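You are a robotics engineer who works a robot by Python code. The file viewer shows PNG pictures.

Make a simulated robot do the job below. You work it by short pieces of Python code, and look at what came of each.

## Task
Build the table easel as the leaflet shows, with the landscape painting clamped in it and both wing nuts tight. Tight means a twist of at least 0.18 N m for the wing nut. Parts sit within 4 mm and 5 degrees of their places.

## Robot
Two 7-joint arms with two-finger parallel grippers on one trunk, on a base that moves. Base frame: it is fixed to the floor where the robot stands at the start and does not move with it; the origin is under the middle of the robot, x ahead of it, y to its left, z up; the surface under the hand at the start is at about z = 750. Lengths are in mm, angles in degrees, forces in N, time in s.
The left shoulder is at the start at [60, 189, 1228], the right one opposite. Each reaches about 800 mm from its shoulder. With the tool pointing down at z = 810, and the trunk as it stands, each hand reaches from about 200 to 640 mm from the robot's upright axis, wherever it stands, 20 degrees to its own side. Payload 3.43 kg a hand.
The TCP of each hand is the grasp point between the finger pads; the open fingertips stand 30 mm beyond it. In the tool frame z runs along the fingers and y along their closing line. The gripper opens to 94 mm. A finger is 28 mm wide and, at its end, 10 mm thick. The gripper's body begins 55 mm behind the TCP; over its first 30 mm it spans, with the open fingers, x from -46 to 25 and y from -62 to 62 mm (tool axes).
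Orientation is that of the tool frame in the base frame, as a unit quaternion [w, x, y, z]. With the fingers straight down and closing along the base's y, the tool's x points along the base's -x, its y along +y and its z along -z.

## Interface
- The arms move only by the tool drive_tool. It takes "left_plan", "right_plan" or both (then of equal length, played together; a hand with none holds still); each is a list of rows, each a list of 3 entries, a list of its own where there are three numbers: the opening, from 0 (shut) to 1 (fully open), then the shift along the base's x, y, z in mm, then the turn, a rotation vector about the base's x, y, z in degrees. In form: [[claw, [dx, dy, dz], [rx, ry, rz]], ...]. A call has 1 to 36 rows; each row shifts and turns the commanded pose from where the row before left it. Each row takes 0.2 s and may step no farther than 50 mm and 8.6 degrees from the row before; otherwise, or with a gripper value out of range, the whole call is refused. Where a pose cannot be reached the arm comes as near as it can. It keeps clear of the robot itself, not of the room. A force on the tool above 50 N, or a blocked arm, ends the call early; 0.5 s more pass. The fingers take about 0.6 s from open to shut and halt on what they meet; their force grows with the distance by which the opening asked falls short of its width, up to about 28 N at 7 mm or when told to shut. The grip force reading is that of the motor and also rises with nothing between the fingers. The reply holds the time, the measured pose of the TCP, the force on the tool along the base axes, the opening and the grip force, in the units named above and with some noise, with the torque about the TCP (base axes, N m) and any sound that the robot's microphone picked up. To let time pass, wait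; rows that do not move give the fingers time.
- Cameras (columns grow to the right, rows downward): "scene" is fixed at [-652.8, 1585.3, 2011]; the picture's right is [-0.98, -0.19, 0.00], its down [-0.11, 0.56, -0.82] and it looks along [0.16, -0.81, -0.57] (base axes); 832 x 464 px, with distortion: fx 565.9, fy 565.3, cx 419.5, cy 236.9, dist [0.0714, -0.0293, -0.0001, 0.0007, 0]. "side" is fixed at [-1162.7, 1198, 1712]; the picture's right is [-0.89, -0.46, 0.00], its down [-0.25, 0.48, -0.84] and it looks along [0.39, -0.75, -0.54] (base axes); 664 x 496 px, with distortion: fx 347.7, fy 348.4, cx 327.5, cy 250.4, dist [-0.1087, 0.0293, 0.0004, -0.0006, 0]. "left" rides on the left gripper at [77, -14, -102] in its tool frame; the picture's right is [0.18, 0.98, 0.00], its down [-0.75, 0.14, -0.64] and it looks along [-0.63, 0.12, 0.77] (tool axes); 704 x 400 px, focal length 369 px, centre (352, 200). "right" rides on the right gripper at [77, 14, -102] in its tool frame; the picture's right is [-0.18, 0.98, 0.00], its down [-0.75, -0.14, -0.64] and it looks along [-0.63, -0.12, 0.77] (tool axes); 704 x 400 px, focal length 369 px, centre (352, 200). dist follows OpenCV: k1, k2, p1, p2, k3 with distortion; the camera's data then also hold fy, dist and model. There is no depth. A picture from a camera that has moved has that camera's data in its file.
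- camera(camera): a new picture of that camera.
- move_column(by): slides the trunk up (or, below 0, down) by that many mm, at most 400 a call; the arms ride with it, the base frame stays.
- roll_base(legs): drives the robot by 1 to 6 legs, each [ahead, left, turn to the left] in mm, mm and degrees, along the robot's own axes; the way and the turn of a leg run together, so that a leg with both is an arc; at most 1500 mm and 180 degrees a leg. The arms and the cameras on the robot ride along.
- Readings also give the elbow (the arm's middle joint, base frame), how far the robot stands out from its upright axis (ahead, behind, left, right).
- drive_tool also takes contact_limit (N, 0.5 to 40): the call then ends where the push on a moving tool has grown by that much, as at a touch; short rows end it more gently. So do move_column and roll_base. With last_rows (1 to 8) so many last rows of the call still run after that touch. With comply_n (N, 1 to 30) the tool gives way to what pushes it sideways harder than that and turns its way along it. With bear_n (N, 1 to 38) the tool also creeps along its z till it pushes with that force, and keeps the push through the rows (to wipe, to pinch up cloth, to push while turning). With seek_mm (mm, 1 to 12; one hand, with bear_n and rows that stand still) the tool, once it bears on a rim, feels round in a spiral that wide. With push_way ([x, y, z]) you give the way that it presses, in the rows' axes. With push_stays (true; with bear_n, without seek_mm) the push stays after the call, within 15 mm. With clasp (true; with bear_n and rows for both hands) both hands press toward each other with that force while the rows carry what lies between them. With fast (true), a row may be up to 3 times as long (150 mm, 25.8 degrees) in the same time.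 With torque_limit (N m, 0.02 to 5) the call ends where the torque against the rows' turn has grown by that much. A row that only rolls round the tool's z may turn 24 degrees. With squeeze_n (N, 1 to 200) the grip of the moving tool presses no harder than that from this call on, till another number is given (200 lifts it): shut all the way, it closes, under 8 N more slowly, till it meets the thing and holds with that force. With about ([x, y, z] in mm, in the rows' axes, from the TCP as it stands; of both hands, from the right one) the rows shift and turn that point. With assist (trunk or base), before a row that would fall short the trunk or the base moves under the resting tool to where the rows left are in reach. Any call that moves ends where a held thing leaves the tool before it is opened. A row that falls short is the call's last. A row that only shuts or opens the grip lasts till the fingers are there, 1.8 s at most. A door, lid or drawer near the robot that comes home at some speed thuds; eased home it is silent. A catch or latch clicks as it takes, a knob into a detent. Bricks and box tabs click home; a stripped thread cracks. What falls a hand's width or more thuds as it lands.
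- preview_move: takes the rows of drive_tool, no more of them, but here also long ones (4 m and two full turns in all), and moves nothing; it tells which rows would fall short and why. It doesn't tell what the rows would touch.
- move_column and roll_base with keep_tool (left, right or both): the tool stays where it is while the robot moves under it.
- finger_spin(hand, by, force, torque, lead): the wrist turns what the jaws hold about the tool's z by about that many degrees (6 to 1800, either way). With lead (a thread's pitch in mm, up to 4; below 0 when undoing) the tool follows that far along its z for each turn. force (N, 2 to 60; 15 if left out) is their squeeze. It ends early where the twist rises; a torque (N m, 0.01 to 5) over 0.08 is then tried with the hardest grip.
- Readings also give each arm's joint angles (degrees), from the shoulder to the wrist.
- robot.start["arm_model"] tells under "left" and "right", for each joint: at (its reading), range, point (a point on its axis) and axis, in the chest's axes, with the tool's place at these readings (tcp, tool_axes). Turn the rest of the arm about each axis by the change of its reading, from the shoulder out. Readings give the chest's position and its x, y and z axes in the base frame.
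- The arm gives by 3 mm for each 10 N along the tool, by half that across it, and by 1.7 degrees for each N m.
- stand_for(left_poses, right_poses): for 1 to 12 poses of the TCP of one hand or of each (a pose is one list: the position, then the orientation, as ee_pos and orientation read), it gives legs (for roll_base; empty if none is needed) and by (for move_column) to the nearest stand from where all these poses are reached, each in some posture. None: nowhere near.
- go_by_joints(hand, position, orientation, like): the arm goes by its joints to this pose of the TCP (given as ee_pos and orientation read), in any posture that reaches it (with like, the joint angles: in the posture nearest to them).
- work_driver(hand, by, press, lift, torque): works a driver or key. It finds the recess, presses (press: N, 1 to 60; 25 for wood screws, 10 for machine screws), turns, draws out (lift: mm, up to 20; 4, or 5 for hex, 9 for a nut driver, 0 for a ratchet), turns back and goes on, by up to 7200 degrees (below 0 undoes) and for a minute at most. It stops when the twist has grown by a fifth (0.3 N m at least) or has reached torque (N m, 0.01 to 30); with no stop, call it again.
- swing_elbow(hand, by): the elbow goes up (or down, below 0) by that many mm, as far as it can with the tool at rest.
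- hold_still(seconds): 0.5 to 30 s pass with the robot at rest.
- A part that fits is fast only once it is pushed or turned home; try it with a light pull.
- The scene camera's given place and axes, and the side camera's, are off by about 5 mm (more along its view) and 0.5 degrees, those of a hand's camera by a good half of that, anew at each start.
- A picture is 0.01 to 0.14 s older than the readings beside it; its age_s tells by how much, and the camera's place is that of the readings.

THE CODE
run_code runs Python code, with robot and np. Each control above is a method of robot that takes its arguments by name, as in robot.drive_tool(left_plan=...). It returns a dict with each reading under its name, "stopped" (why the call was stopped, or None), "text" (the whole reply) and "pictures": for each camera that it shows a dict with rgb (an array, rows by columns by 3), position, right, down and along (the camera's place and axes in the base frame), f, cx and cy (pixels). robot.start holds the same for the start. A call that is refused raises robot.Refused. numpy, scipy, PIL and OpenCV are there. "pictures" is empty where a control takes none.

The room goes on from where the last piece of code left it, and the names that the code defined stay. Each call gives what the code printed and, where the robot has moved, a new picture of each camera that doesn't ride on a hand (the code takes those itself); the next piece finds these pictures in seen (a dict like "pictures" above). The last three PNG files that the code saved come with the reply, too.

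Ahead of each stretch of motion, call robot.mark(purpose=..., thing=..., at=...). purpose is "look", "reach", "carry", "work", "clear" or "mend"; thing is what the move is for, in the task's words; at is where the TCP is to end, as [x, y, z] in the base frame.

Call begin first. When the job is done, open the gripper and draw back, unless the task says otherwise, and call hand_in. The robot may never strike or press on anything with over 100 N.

Request:
begin()

```text
The code runs in /workdir/runs/start0.
time: 0.0
left_ee_pos: [409.0, 233.1, 1063.7]
left_orientation: [-0.001, 0.0, 1.0, 0.001]
left_contact_force: [-0.1, -0.9, 0.6]
left_torque: [0.0, -0.02, -0.01]
left_opening: 93.9
left_grasp_force: 0.0
left_joint angles: [7.2, 18.8, 19.6, 109.6, 0.0, 32.0, -7.2]
left_elbow: [234.5, 208.4, 1481.0]
right_ee_pos: [339.5, -88.1, 1102.3]
right_orientation: [-0.001, 0.0, 1.0, -0.001]
right_contact_force: [0.8, 0.0, 0.1]
right_torque: [0.0, 0.0, -0.03]
right_opening: 93.9
right_grasp_force: 0.1
right_joint angles: [-20.0, 7.3, 17.2, 122.2, 0.0, 33.3, 20.0]
right_elbow: [170.3, -149.0, 1516.4]
trunk travel left (down, up): [-800.0, 190.0]
robot x, y, heading: [1.0, -0.4, -0.0]
stands out: [455.0, 230.0, 295.0, 272.0]
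chest position: [1.8, 0.7, 1227.5]
chest axes: [[1.0, 0.0, -0.0013], [0.0, 1.0, -0.0004], [0.0013, 0.0004, 1.0]]
at 0 s; pictures: scene, side
```

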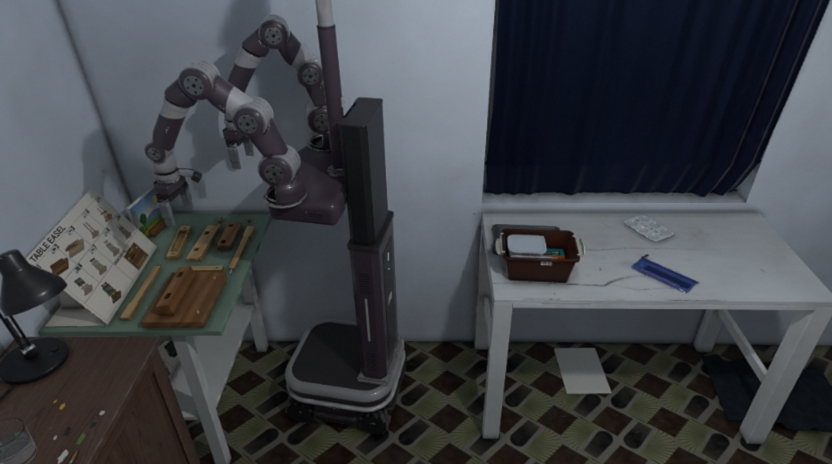

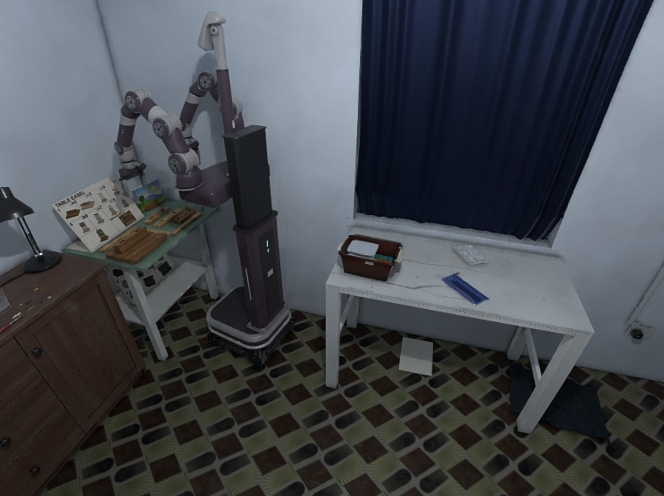

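```python
import numpy as np, cv2
from PIL import Image
print(robot.start.keys())
for c in ['left','right','scene']:
    r=robot.camera(camera=c)
    p=r['pictures'][c]
    print(c,{k:v for k,v in p.items() if k!='rgb'})
    im=Image.fromarray(p['rgb'])
    if c=='scene':
        im=im.crop((0,150,300,360)).resize((1500,1050),Image.LANCZOS)
    else: im=im.resize((1408,800),Image.LANCZOS)
    im.save(c+'.png')
print(robot.start['arm_model'])
```

```text
dict_keys(['stopped', 'text', 'time', 'left_ee_pos', 'left_orientation', 'left_contact_force', 'left_torque', 'left_opening', 'left_grasp_force', 'left_joint angles', 'left_elbow', 'right_ee_pos', 'right_orientation', 'right_contact_force', 'right_torque', 'right_opening', 'right_grasp_force', 'right_joint angles', 'right_elbow', 'trunk travel left (down, up)', 'robot x, y, heading', 'stands out', 'chest position', 'chest axes', 'pictures', 'arm_model'])
left {'position': array([ 331.1,  218.7, 1166.1]), 'right': array([-0.1846,  0.9828, -0.001 ]), 'down': array([0.7535, 0.1421, 0.6419]), 'along': array([ 0.631 ,  0.1177, -0.7668]), 'f': 368.9, 'cx': 352.0, 'cy': 200.0, 'age_s': 0.045}
right {'position': array([ 262.2,  -73.6, 1204.2]), 'right': array([ 0.184 ,  0.9829, -0.0011]), 'down': array([ 0.7545, -0.1405,  0.6411]), 'along': array([ 0.63  , -0.1188, -0.7674]), 'f': 368.9, 'cx': 352.0, 'cy': 200.0, 'age_s': 0.035}
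scene {'position': array([-652.8, 1585.3, 2011. ]), 'right': array([-0.9811, -0.1937,  0.    ]), 'down': array([-0.1096,  0.5553, -0.8244]), 'along': array([ 0.1597, -0.8088, -0.566 ]), 'f': 565.9, 'cx': 419.5, 'cy': 236.9, 'fy': 565.3, 'dist': array([ 0.0714, -0.0293, -0.0001,  0.0007,  0.    ]), 'model': 'radial', 'age_s': 0.062}
{'left': {'at': [7.16, 18.84, 19.59, 109.55, 0.0, 32.0, -7.16], 'range': [[-129.0, 129.0], [-18.0, 155.0], [-26.0, 95.0], [2.0, 147.0], [-164.0, 164.0], [-115.0, 55.0], [-172.0, 172.0]], 'point': [[58.6, 188.4, -99.4], [58.4, 188.3, 0.6], [109.1, 194.7, 150.9], [233.9, 210.3, 253.8], [308.6, 219.7, 198.9], [405.6, 231.9, 43.1], [405.7, 232.0, -26.9]], 'axis': [[-0.0013, -0.0004, 1.0], [-0.1246, 0.9922, 0.0002], [-0.1246, 0.9922, 0.0002], [-0.1246, 0.9922, 0.0002], [-0.5271, -0.0664, 0.8472], [-0.1245, 0.9922, 0.0003], [-0.0015, -0.0004, 1.0]], 'slides': [False, False, False, False, False, False, False], 'tcp': [405.9, 232.0, -161.9], 'tool_axes': [[-1.0, 0.0, -0.0015], [0.0, 1.0, 0.0004], [0.0015, 0.0004, -1.0]]}, 'right': {'at': [-19.96, 7.32, 17.2, 122.16, -0.01, 33.32, 19.97], 'range': [[-129.0, 129.0], [-18.0, 155.0], [-26.0, 95.0], [2.0, 147.0], [-164.0, 164.0], [-115.0, 55.0], [-172.0, 172.0]], 'point': [[58.6, -189.3, -99.6], [58.4, -189.3, 0.4], [77.3, -182.5, 157.9], [168.7, -149.3, 288.1], [240.7, -123.1, 234.9], [335.8, -88.6, 81.4], [335.9, -88.5, 11.4]], 'axis': [[0.0013, 0.0004, -1.0], [-0.3414, 0.9399, -0.0001], [-0.3414, 0.9399, -0.0001], [-0.3414, 0.9399, -0.0001], [0.5174, 0.1879, -0.8348], [-0.3416, 0.9398, -0.0002], [0.0014, 0.0003, -1.0]], 'slides': [False, False, False, False, False, False, False], 'tcp': [336.1, -88.5, -123.6], 'tool_axes': [[-1.0, 0.0, -0.0014], [0.0, 1.0, 0.0003], [0.0014, 0.0003, -1.0]]}}
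at 0 s; pictures: left.png, right.png, scene.png
```

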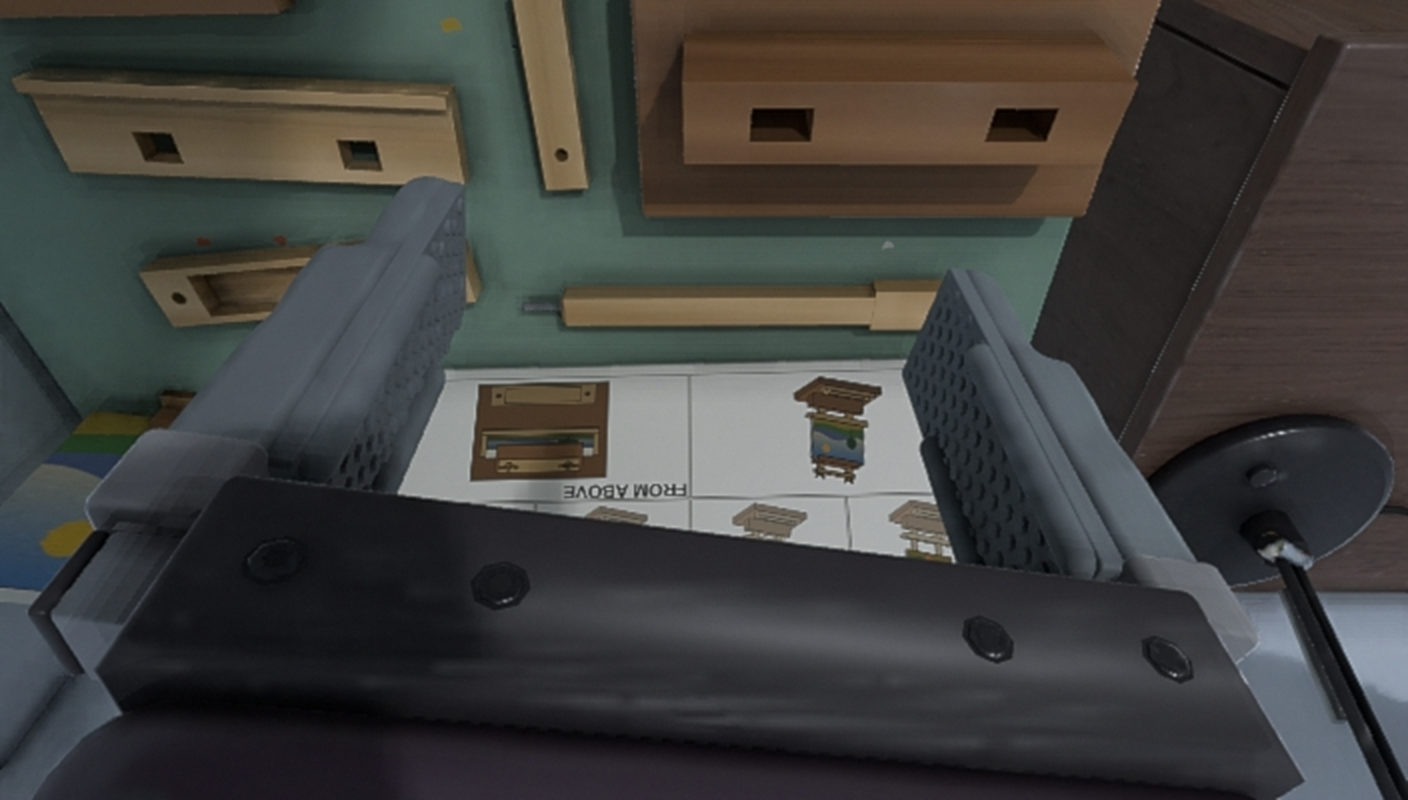

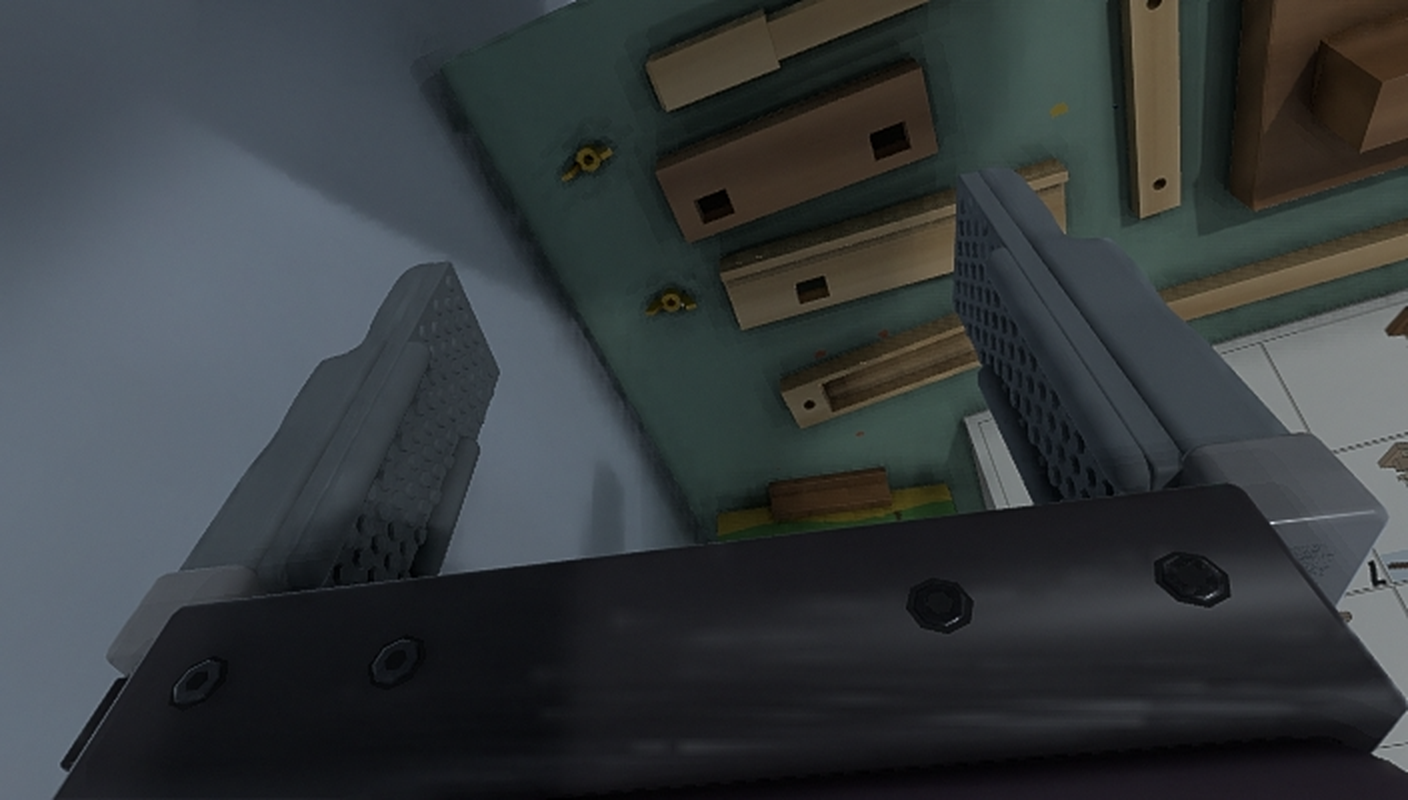

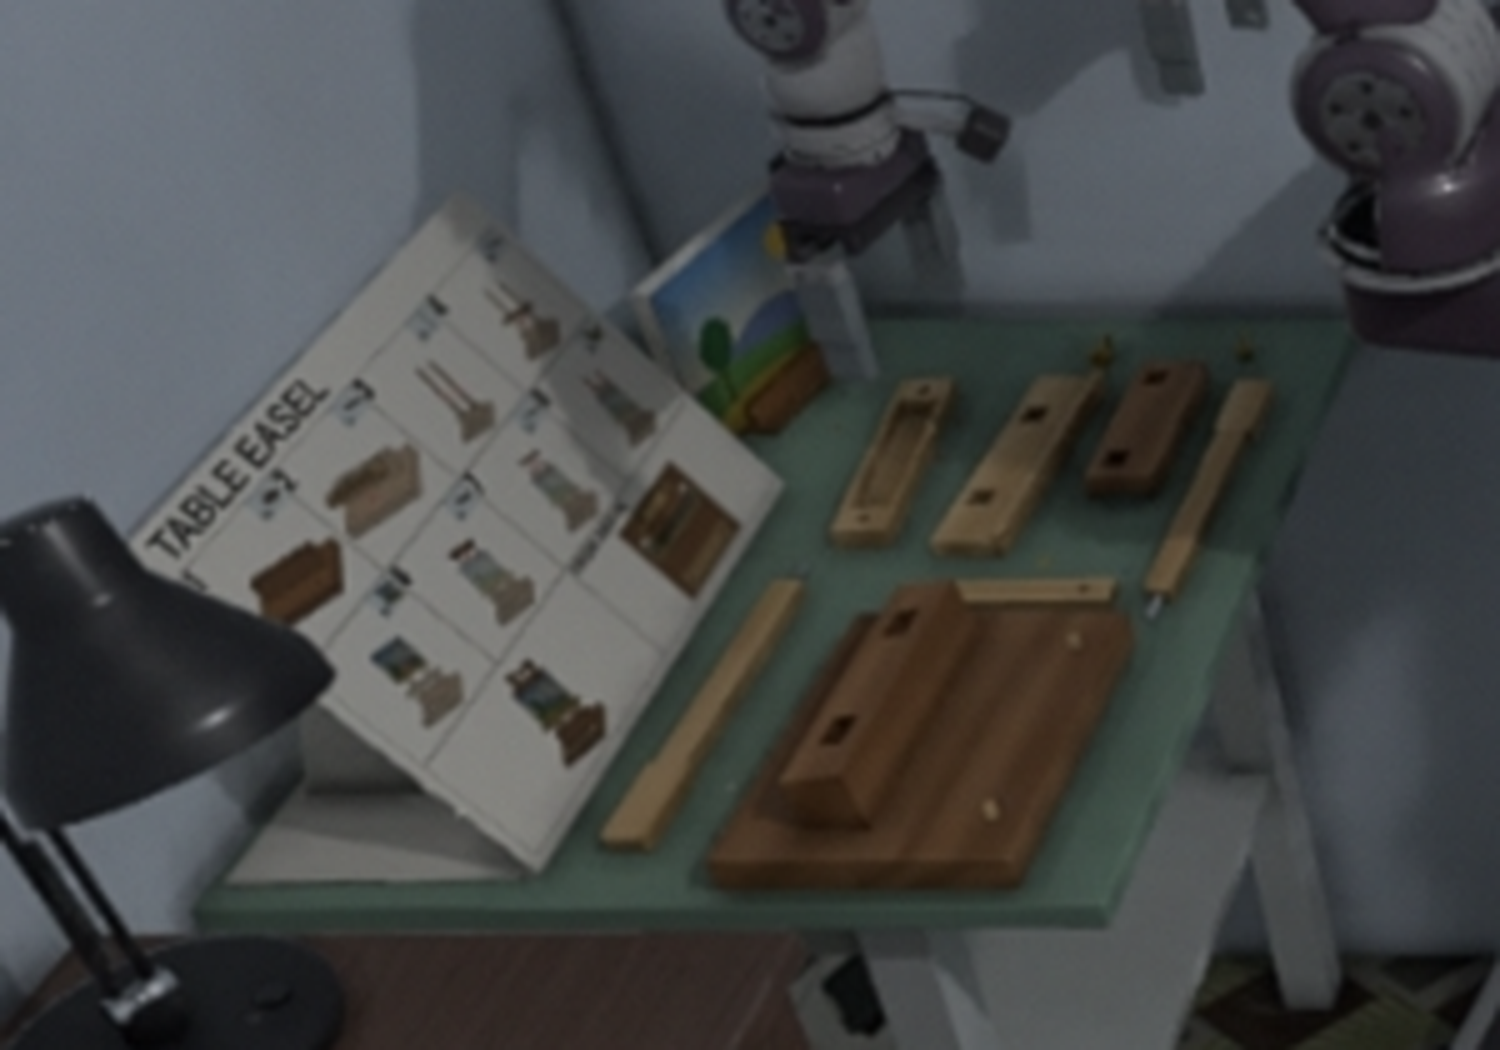

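```python
from scipy.spatial.transform import Rotation as Rot
def shot(c,n=1):
    acc=None
    for i in range(n):
        r=robot.camera(camera=c); p=r['pictures'][c]
        acc=p['rgb'].astype(float) if acc is None else acc+p['rgb']
    p=dict(p); p['rgb']=(acc/n); 
    return p
def proj(p,P):
    P=np.atleast_2d(np.array(P,float)); d=P-p['position']
    x=d@p['right']; y=d@p['down']; z=d@p['along']
    x=x/z;y=y/z
    if 'dist' in p:
        k1,k2,p1,p2,k3=p['dist']; r2=x*x+y*y; s=1+k1*r2+k2*r2*r2+k3*r2**3
        x,y=x*s+2*p1*x*y+p2*(r2+2*x*x), y*s+p1*(r2+2*y*y)+2*p2*x*y
    return np.stack([p['cx']+p['f']*x,p['cy']+p.get('fy',p['f'])*y],-1)
def ray(p,u,v):
    x=(u-p['cx'])/p['f']; y=(v-p['cy'])/p.get('fy',p['f'])
    if 'dist' in p:
        K=np.array([[p['f'],0,p['cx']],[0,p['fy'],p['cy']],[0,0,1]])
        x,y=cv2.undistortPoints(np.array([[[u,v]]],float),K,np.array(p['dist']))[0,0]
    d=x*p['right']+y*p['down']+p['along']; return d/np.linalg.norm(d)
def onplane(p,u,v,z=750,n=None,P0=None):
    d=ray(p,u,v)
    if n is None: n=np.array([0,0,1.]);P0=np.array([0,0,z])
    t=((P0-p['position'])@n)/(d@n); return p['position']+t*d
def tri(obs):
    A=np.zeros((3,3));b=np.zeros(3)
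    for p,u,v in obs:
        d=ray(p,u,v);M=np.eye(3)-np.outer(d,d);A+=M;b+=M@p['position']
    X=np.linalg.solve(A,b)
    return X,[np.round(proj(p,X)[0]-[u,v],1).tolist() for p,u,v in obs]
def u8(a,g=1.0): return np.clip(a*g,0,255).astype(np.uint8)
def rect(p,O,U,V,w,h,s=2,g=1.5):
    uu,vv=np.meshgrid(np.arange(int(w*s))/s,np.arange(int(h*s))/s)
    P=np.array(O)+uu[...,None]*np.array(U)+vv[...,None]*np.array(V)
    q=proj(p,P.reshape(-1,3)).reshape(uu.shape+(2,)).astype(np.float32)
    return u8(cv2.remap(p['rgb'].astype(np.float32),q[...,0],q[...,1],cv2.INTER_CUBIC),g)
def top(p,z,x0=200,x1=700,y0=-350,y1=450,s=2,g=1.5,grid=50):
    # up = +x, left=+y
    im=rect(p,[x1,y1,z],[0,-1,0],[-1,0,0],y1-y0,x1-x0,s,g).copy()
    if grid:
        for x in range(int(np.ceil(x0/grid)*grid),int(x1)+1,grid):
            v=int((x1-x)*s); cv2.line(im,(0,v),(12,v),(255,255,0),1); cv2.putText(im,str(x),(14,v+4),0,0.4,(255,255,0),1)
            for y in range(int(np.ceil(y0/grid)*grid),int(y1)+1,grid):
                cv2.drawMarker(im,(int((y1-y)*s),v),(255,255,0),cv2.MARKER_CROSS,5,1)
        for y in range(int(np.ceil(y0/grid)*grid),int(y1)+1,grid):
            u=int((y1-y)*s); cv2.putText(im,str(y),(u-10,12),0,0.4,(255,255,0),1)
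    return im
def save(a,n): Image.fromarray(a).save(n)
def crop(p,u0,v0,u1,v1,s=4,g=1.4,grid=20):
    im=cv2.resize(p['rgb'][v0:v1,u0:u1].astype(np.float32),None,fx=s,fy=s,interpolation=cv2.INTER_CUBIC)
    im=u8(im,g).copy()
    if grid:
        for u in range(-(-u0//grid)*grid,u1,grid):
            x=int((u-u0+.5)*s); cv2.line(im,(x,0),(x,8),(255,255,0),1); cv2.putText(im,str(u),(x-10,20),0,0.4,(255,255,0),1)
        for v in range(-(-v0//grid)*grid,v1,grid):
            y=int((v-v0+.5)*s); cv2.line(im,(0,y),(8,y),(255,255,0),1); cv2.putText(im,str(v),(10,y+4),0,0.4,(255,255,0),1)
    return im
S0=shot('scene',16); L0=shot('left',6); R0=shot('right',6); D0=shot('side',16)
save(top(S0,750,s=1.8),'a.png'); save(top(L0,765,s=1.8,g=1.2),'b.png'); save(top(R0,765,s=1.8,g=1.8),'c.png')
print(robot.camera(camera='left')['time'])
```

```text
Traceback (most recent call last):
  File "code2", line 63, in <module>
    print(robot.camera(camera='left')['time'])
          ~~~~~~~~~~~~~~~~~~~~~~~~~~~^^^^^^^^
KeyError: 'time'
at 0 s; pictures: a.png, b.png, c.png
```

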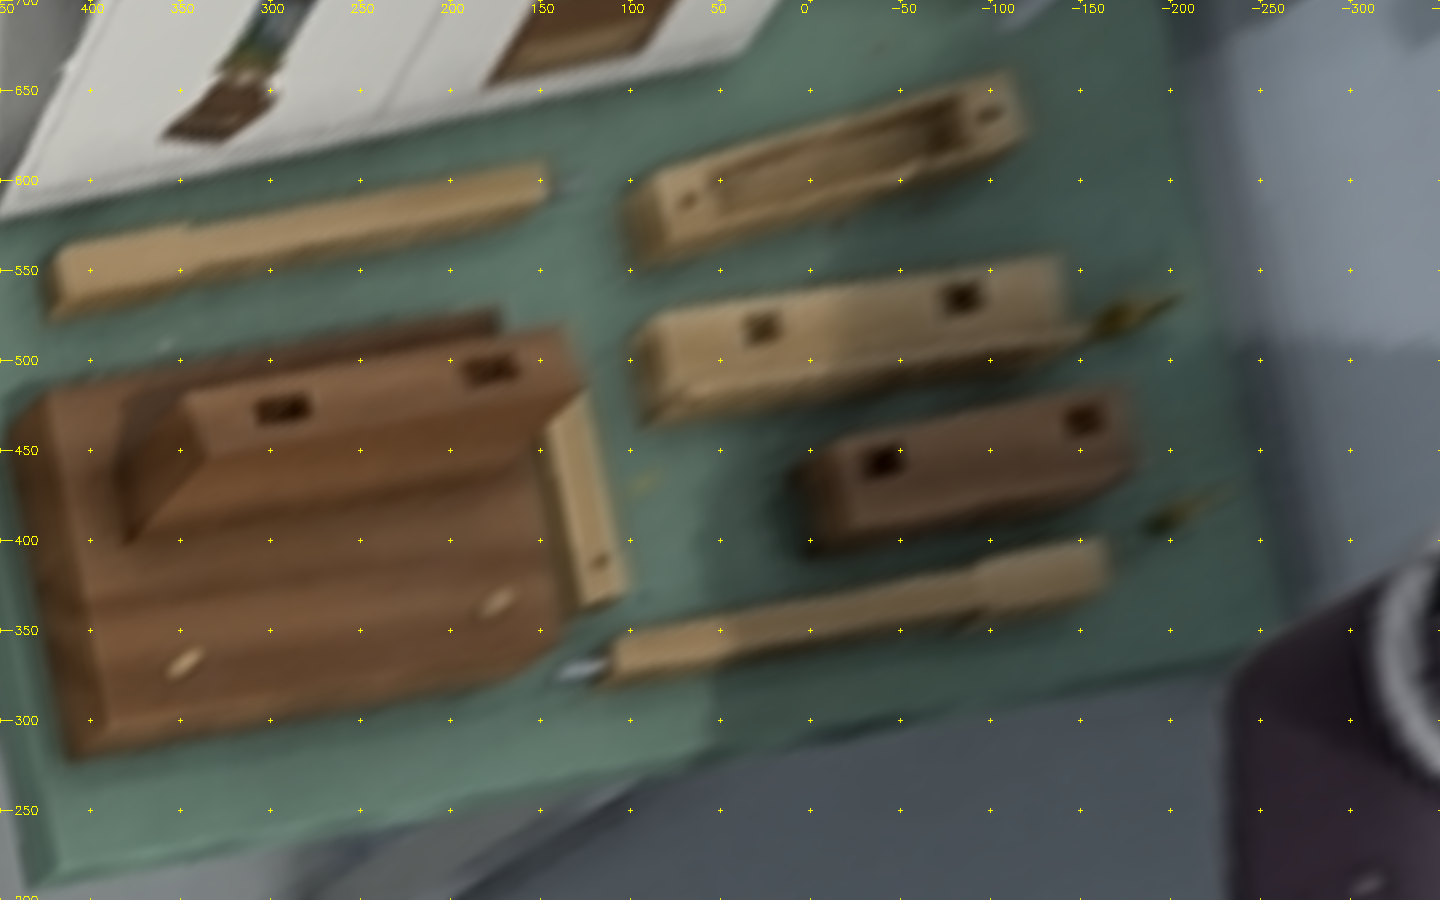

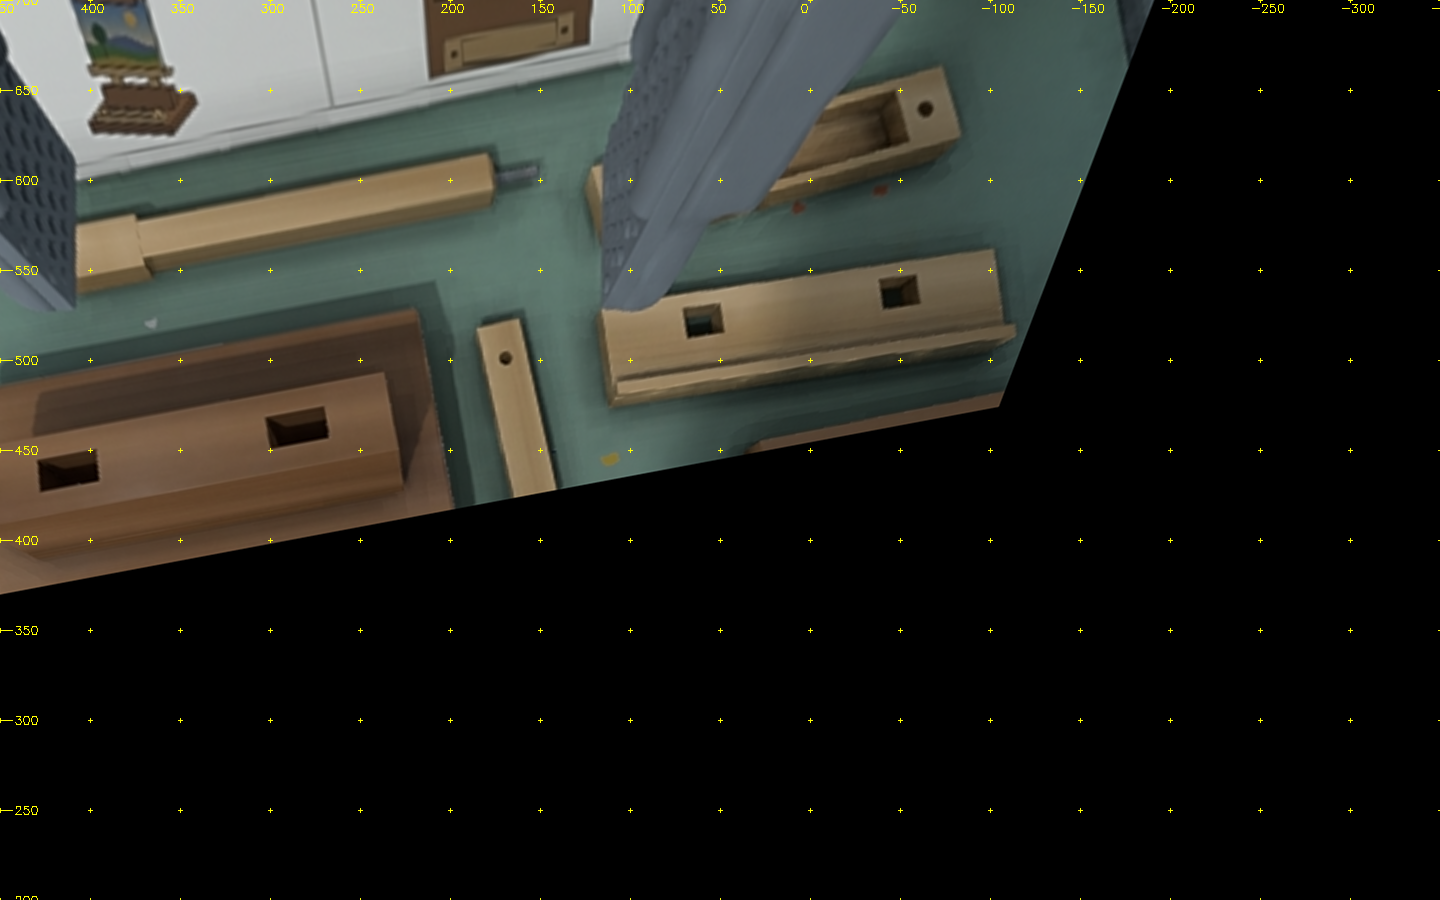

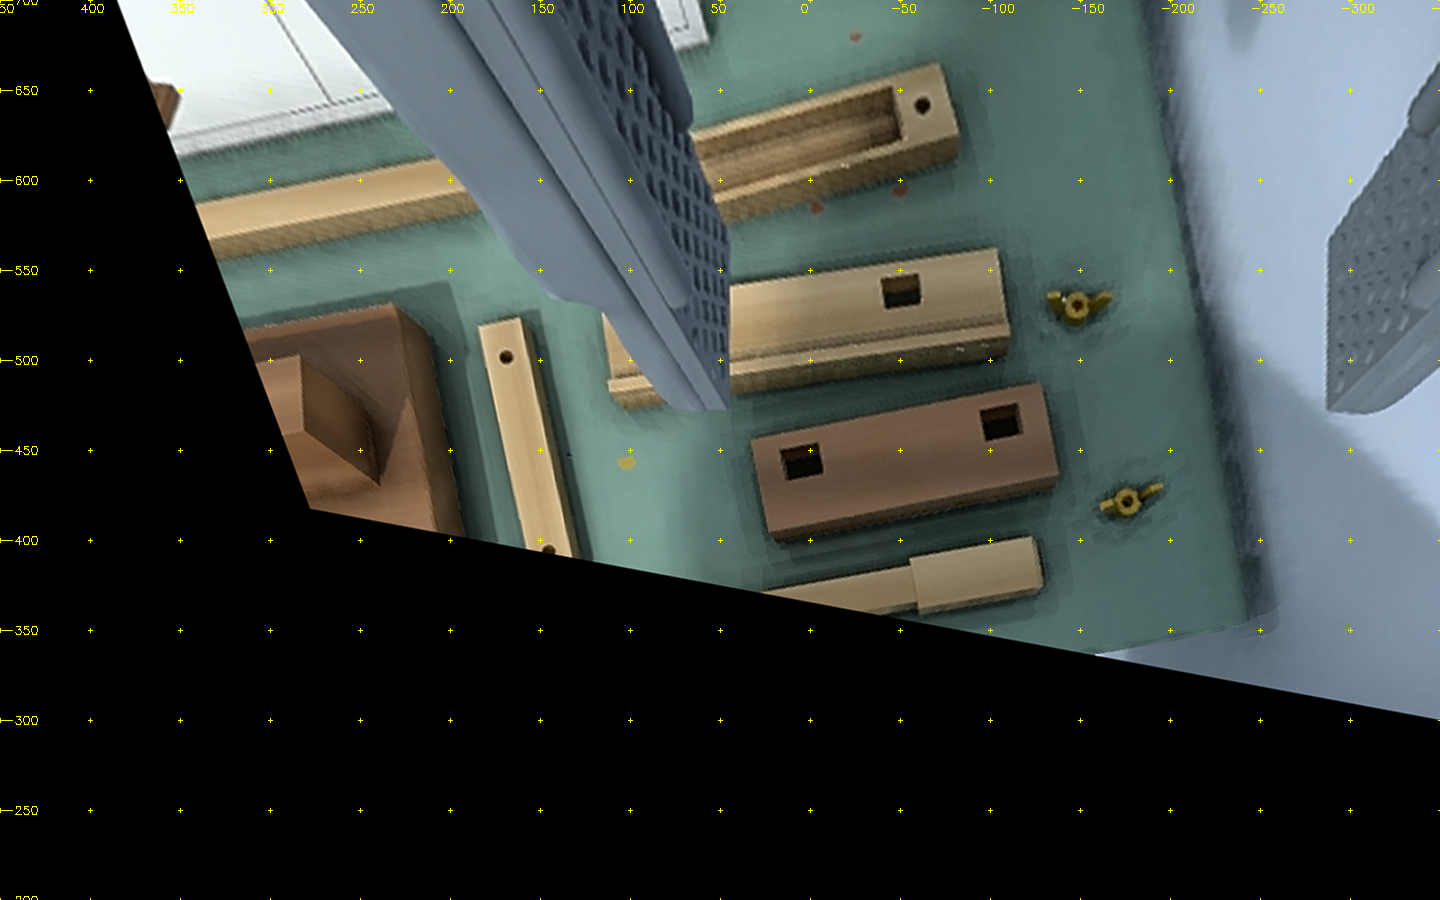

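```python
save(crop(S0,0,170,180,340,s=6,g=1.8),'a.png')
save(crop(D0,40,165,220,280,s=8,g=1.6),'b.png')
src=np.float32([[91.5,188.5],[157,247],[108,324.5],[16,267]])
dst=np.float32([[1300,20],[1300,920],[20,920],[20,20]])
H=cv2.getPerspectiveTransform(src,dst)
save(u8(cv2.warpPerspective(S0['rgb'].astype(np.float32),H,(1340,940),flags=cv2.INTER_CUBIC),2),'c.png')
```

```text
at 0 s; pictures: a.png, b.png, c.png
```

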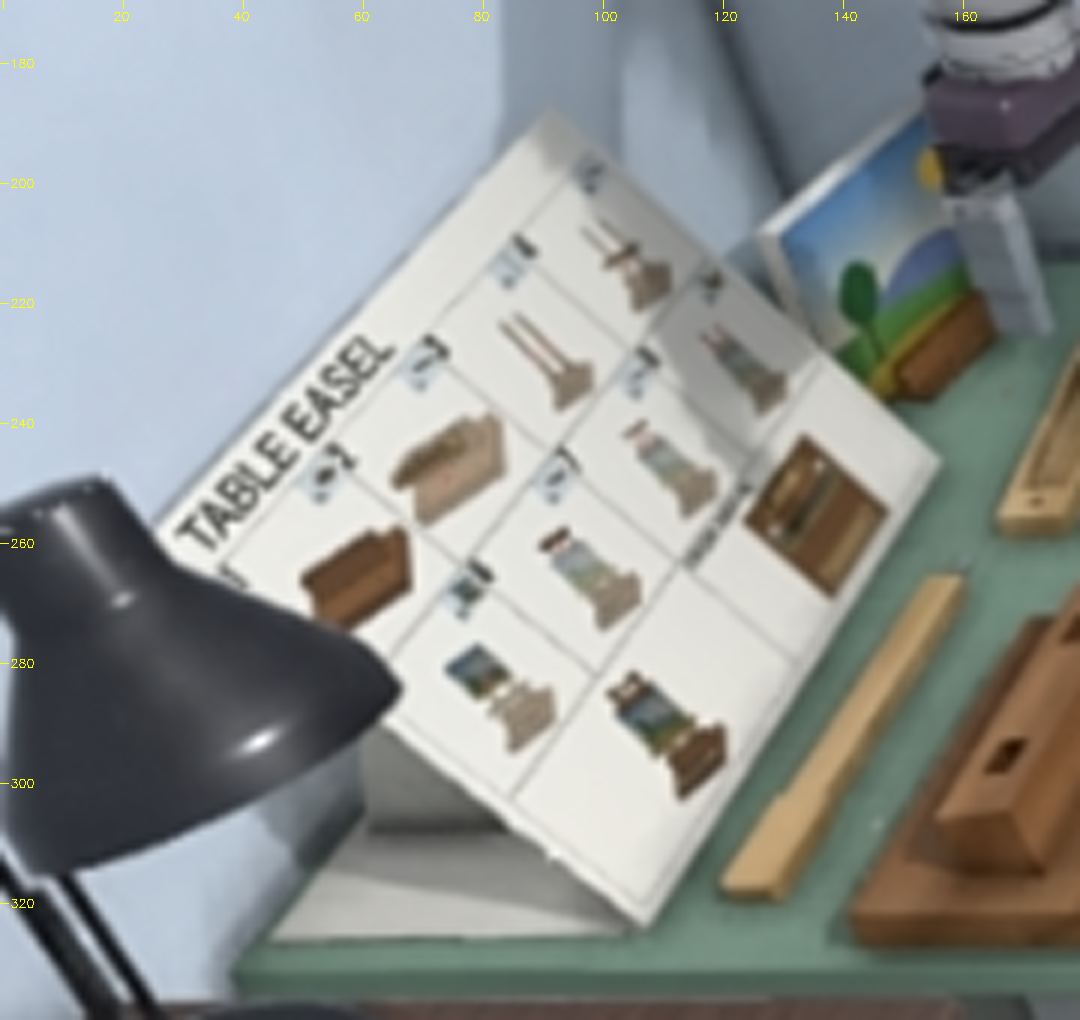

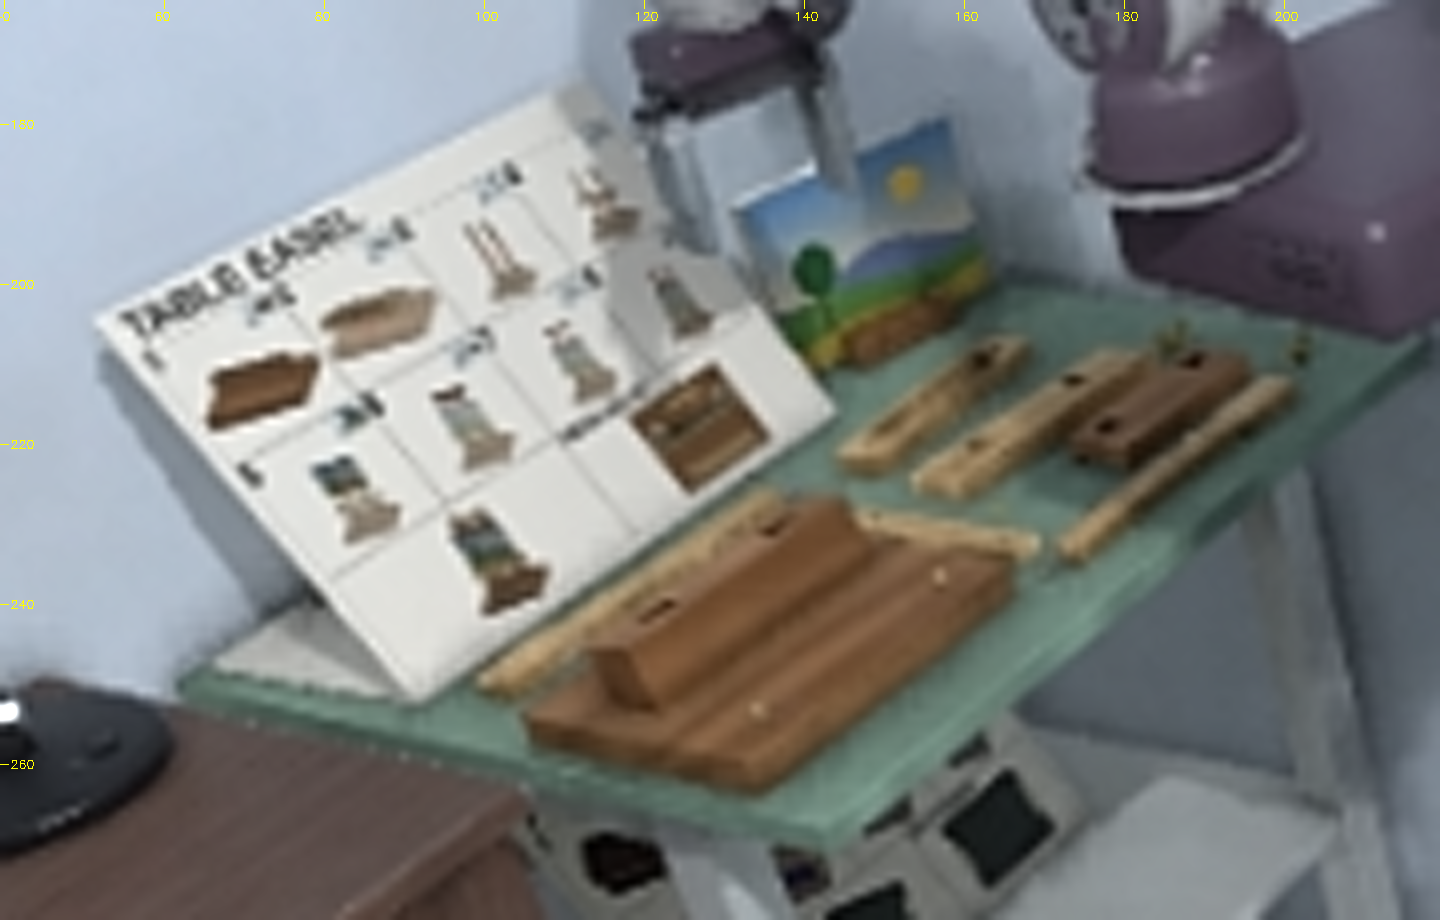

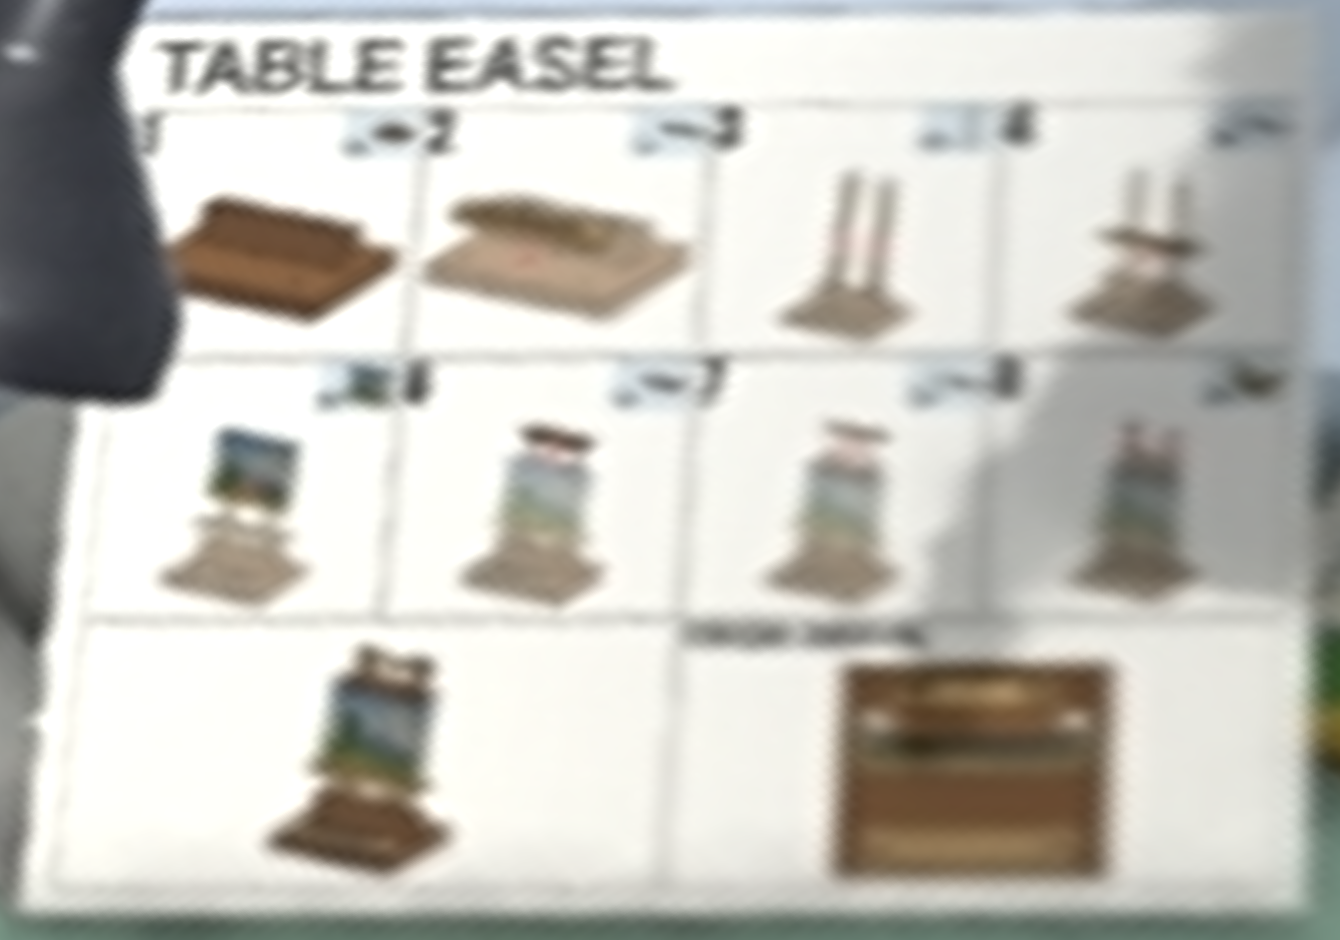

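```python
L0=shot('left',16); R0=shot('right',16)
a=crop(L0,220,175,480,290,s=6,g=1.3,grid=0)[::-1,::-1]
save(np.ascontiguousarray(a),'a.png')
save(crop(L0,300,0,600,180,s=5,g=1.4),'b.png')
save(crop(L0,0,0,310,180,s=5,g=1.4),'c.png')
```

```text
at 0 s; pictures: a.png, b.png, c.png
```

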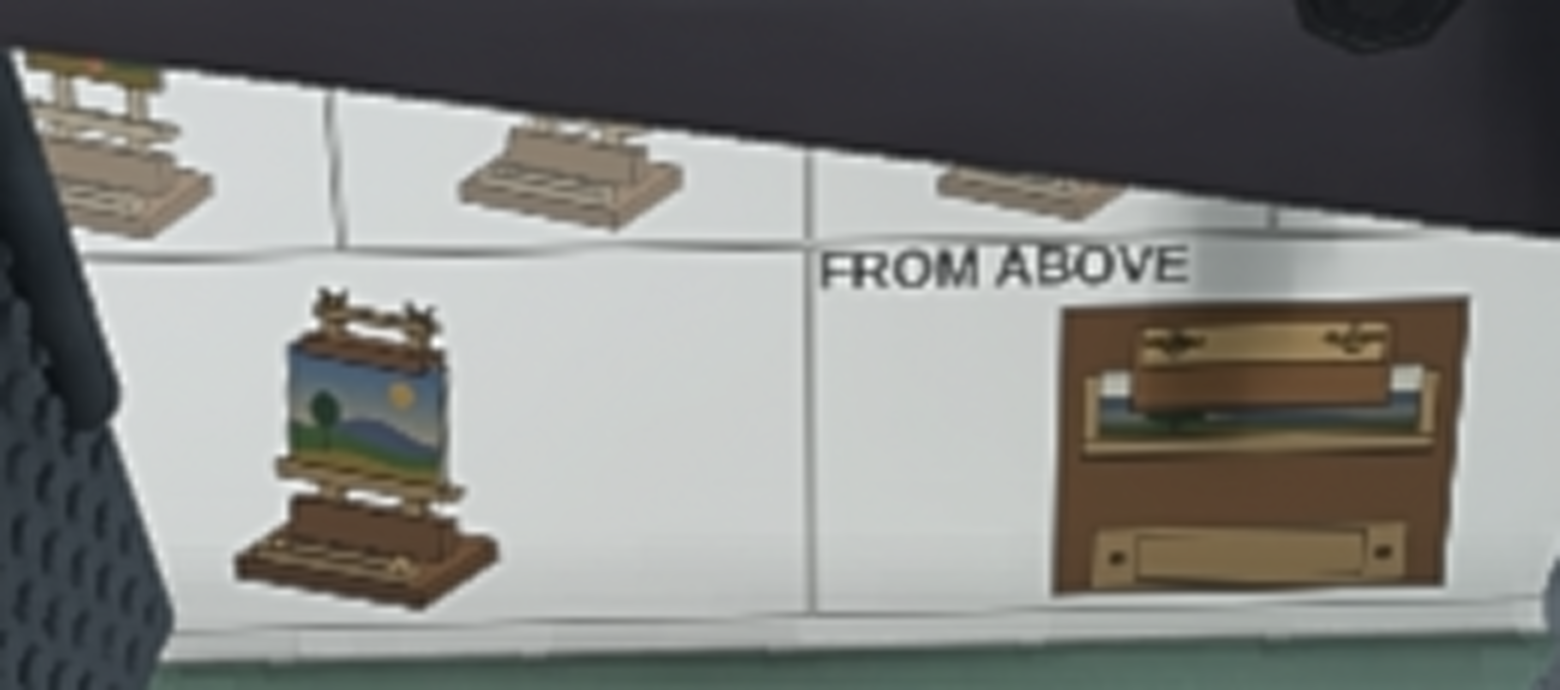

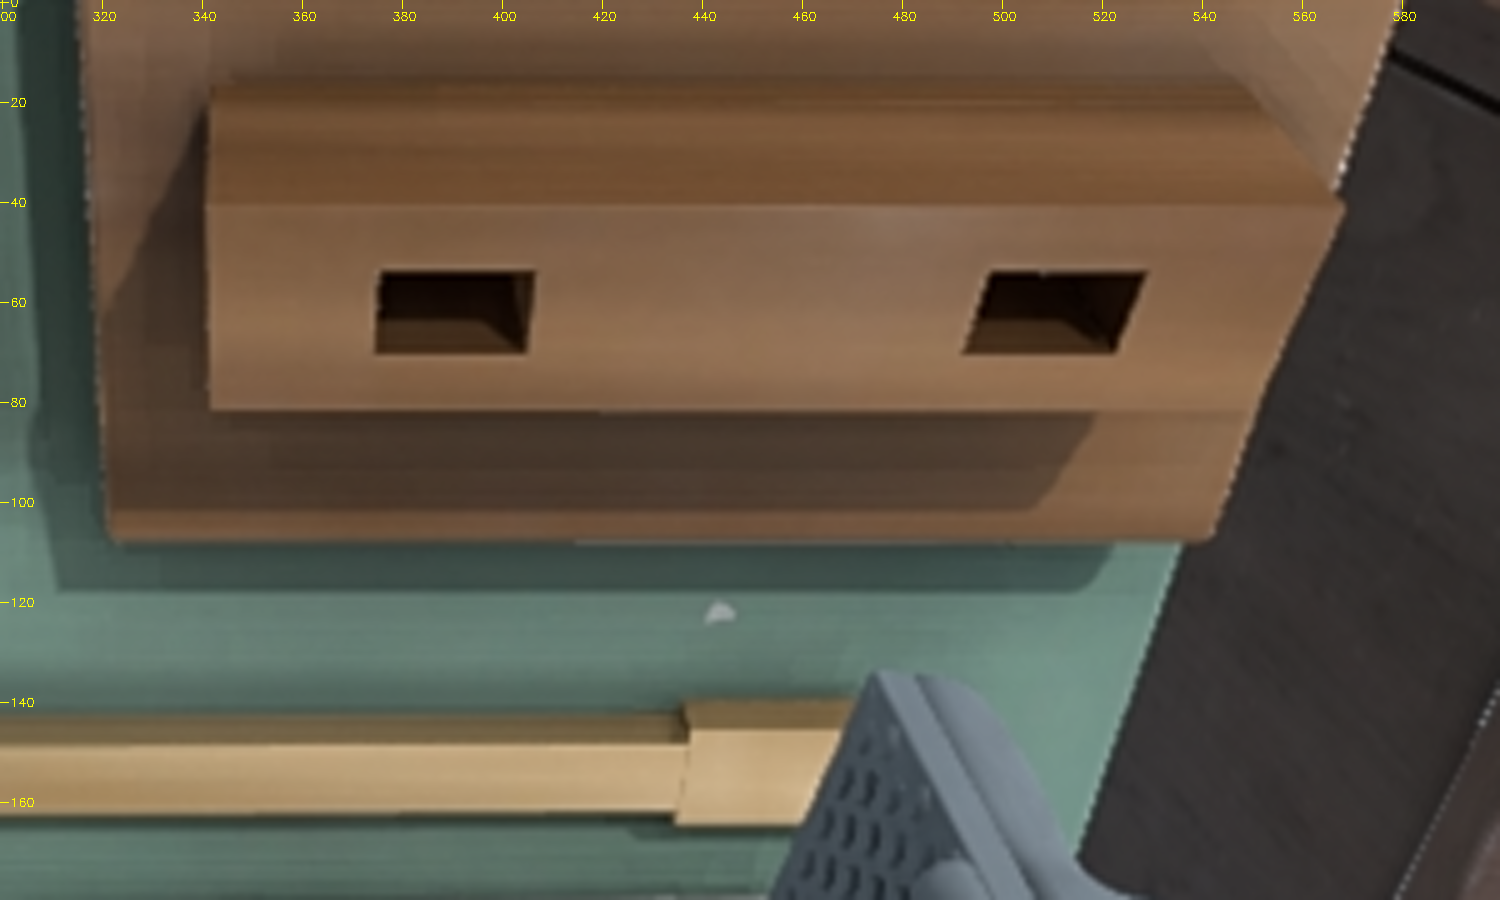

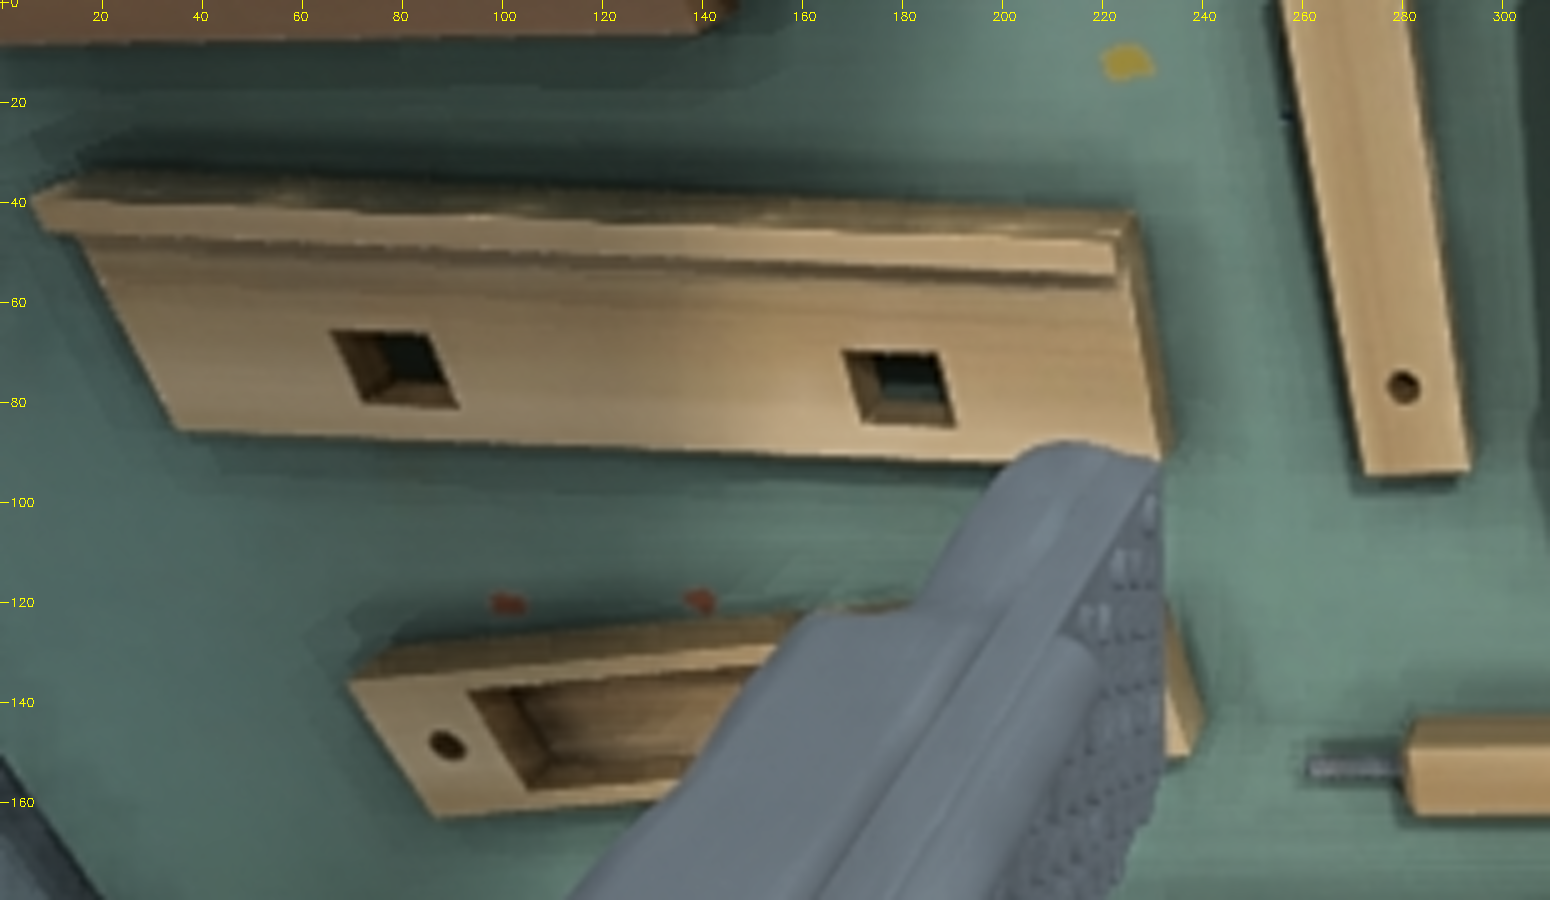

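```python
save(crop(R0,260,0,500,180,s=6,g=2.4),'a.png')
save(crop(R0,460,0,704,180,s=6,g=2.2),'b.png')
save(crop(S0,120,200,280,335,s=8,g=2.0,grid=10),'c.png')
```

```text
at 0 s; pictures: a.png, b.png, c.png
```

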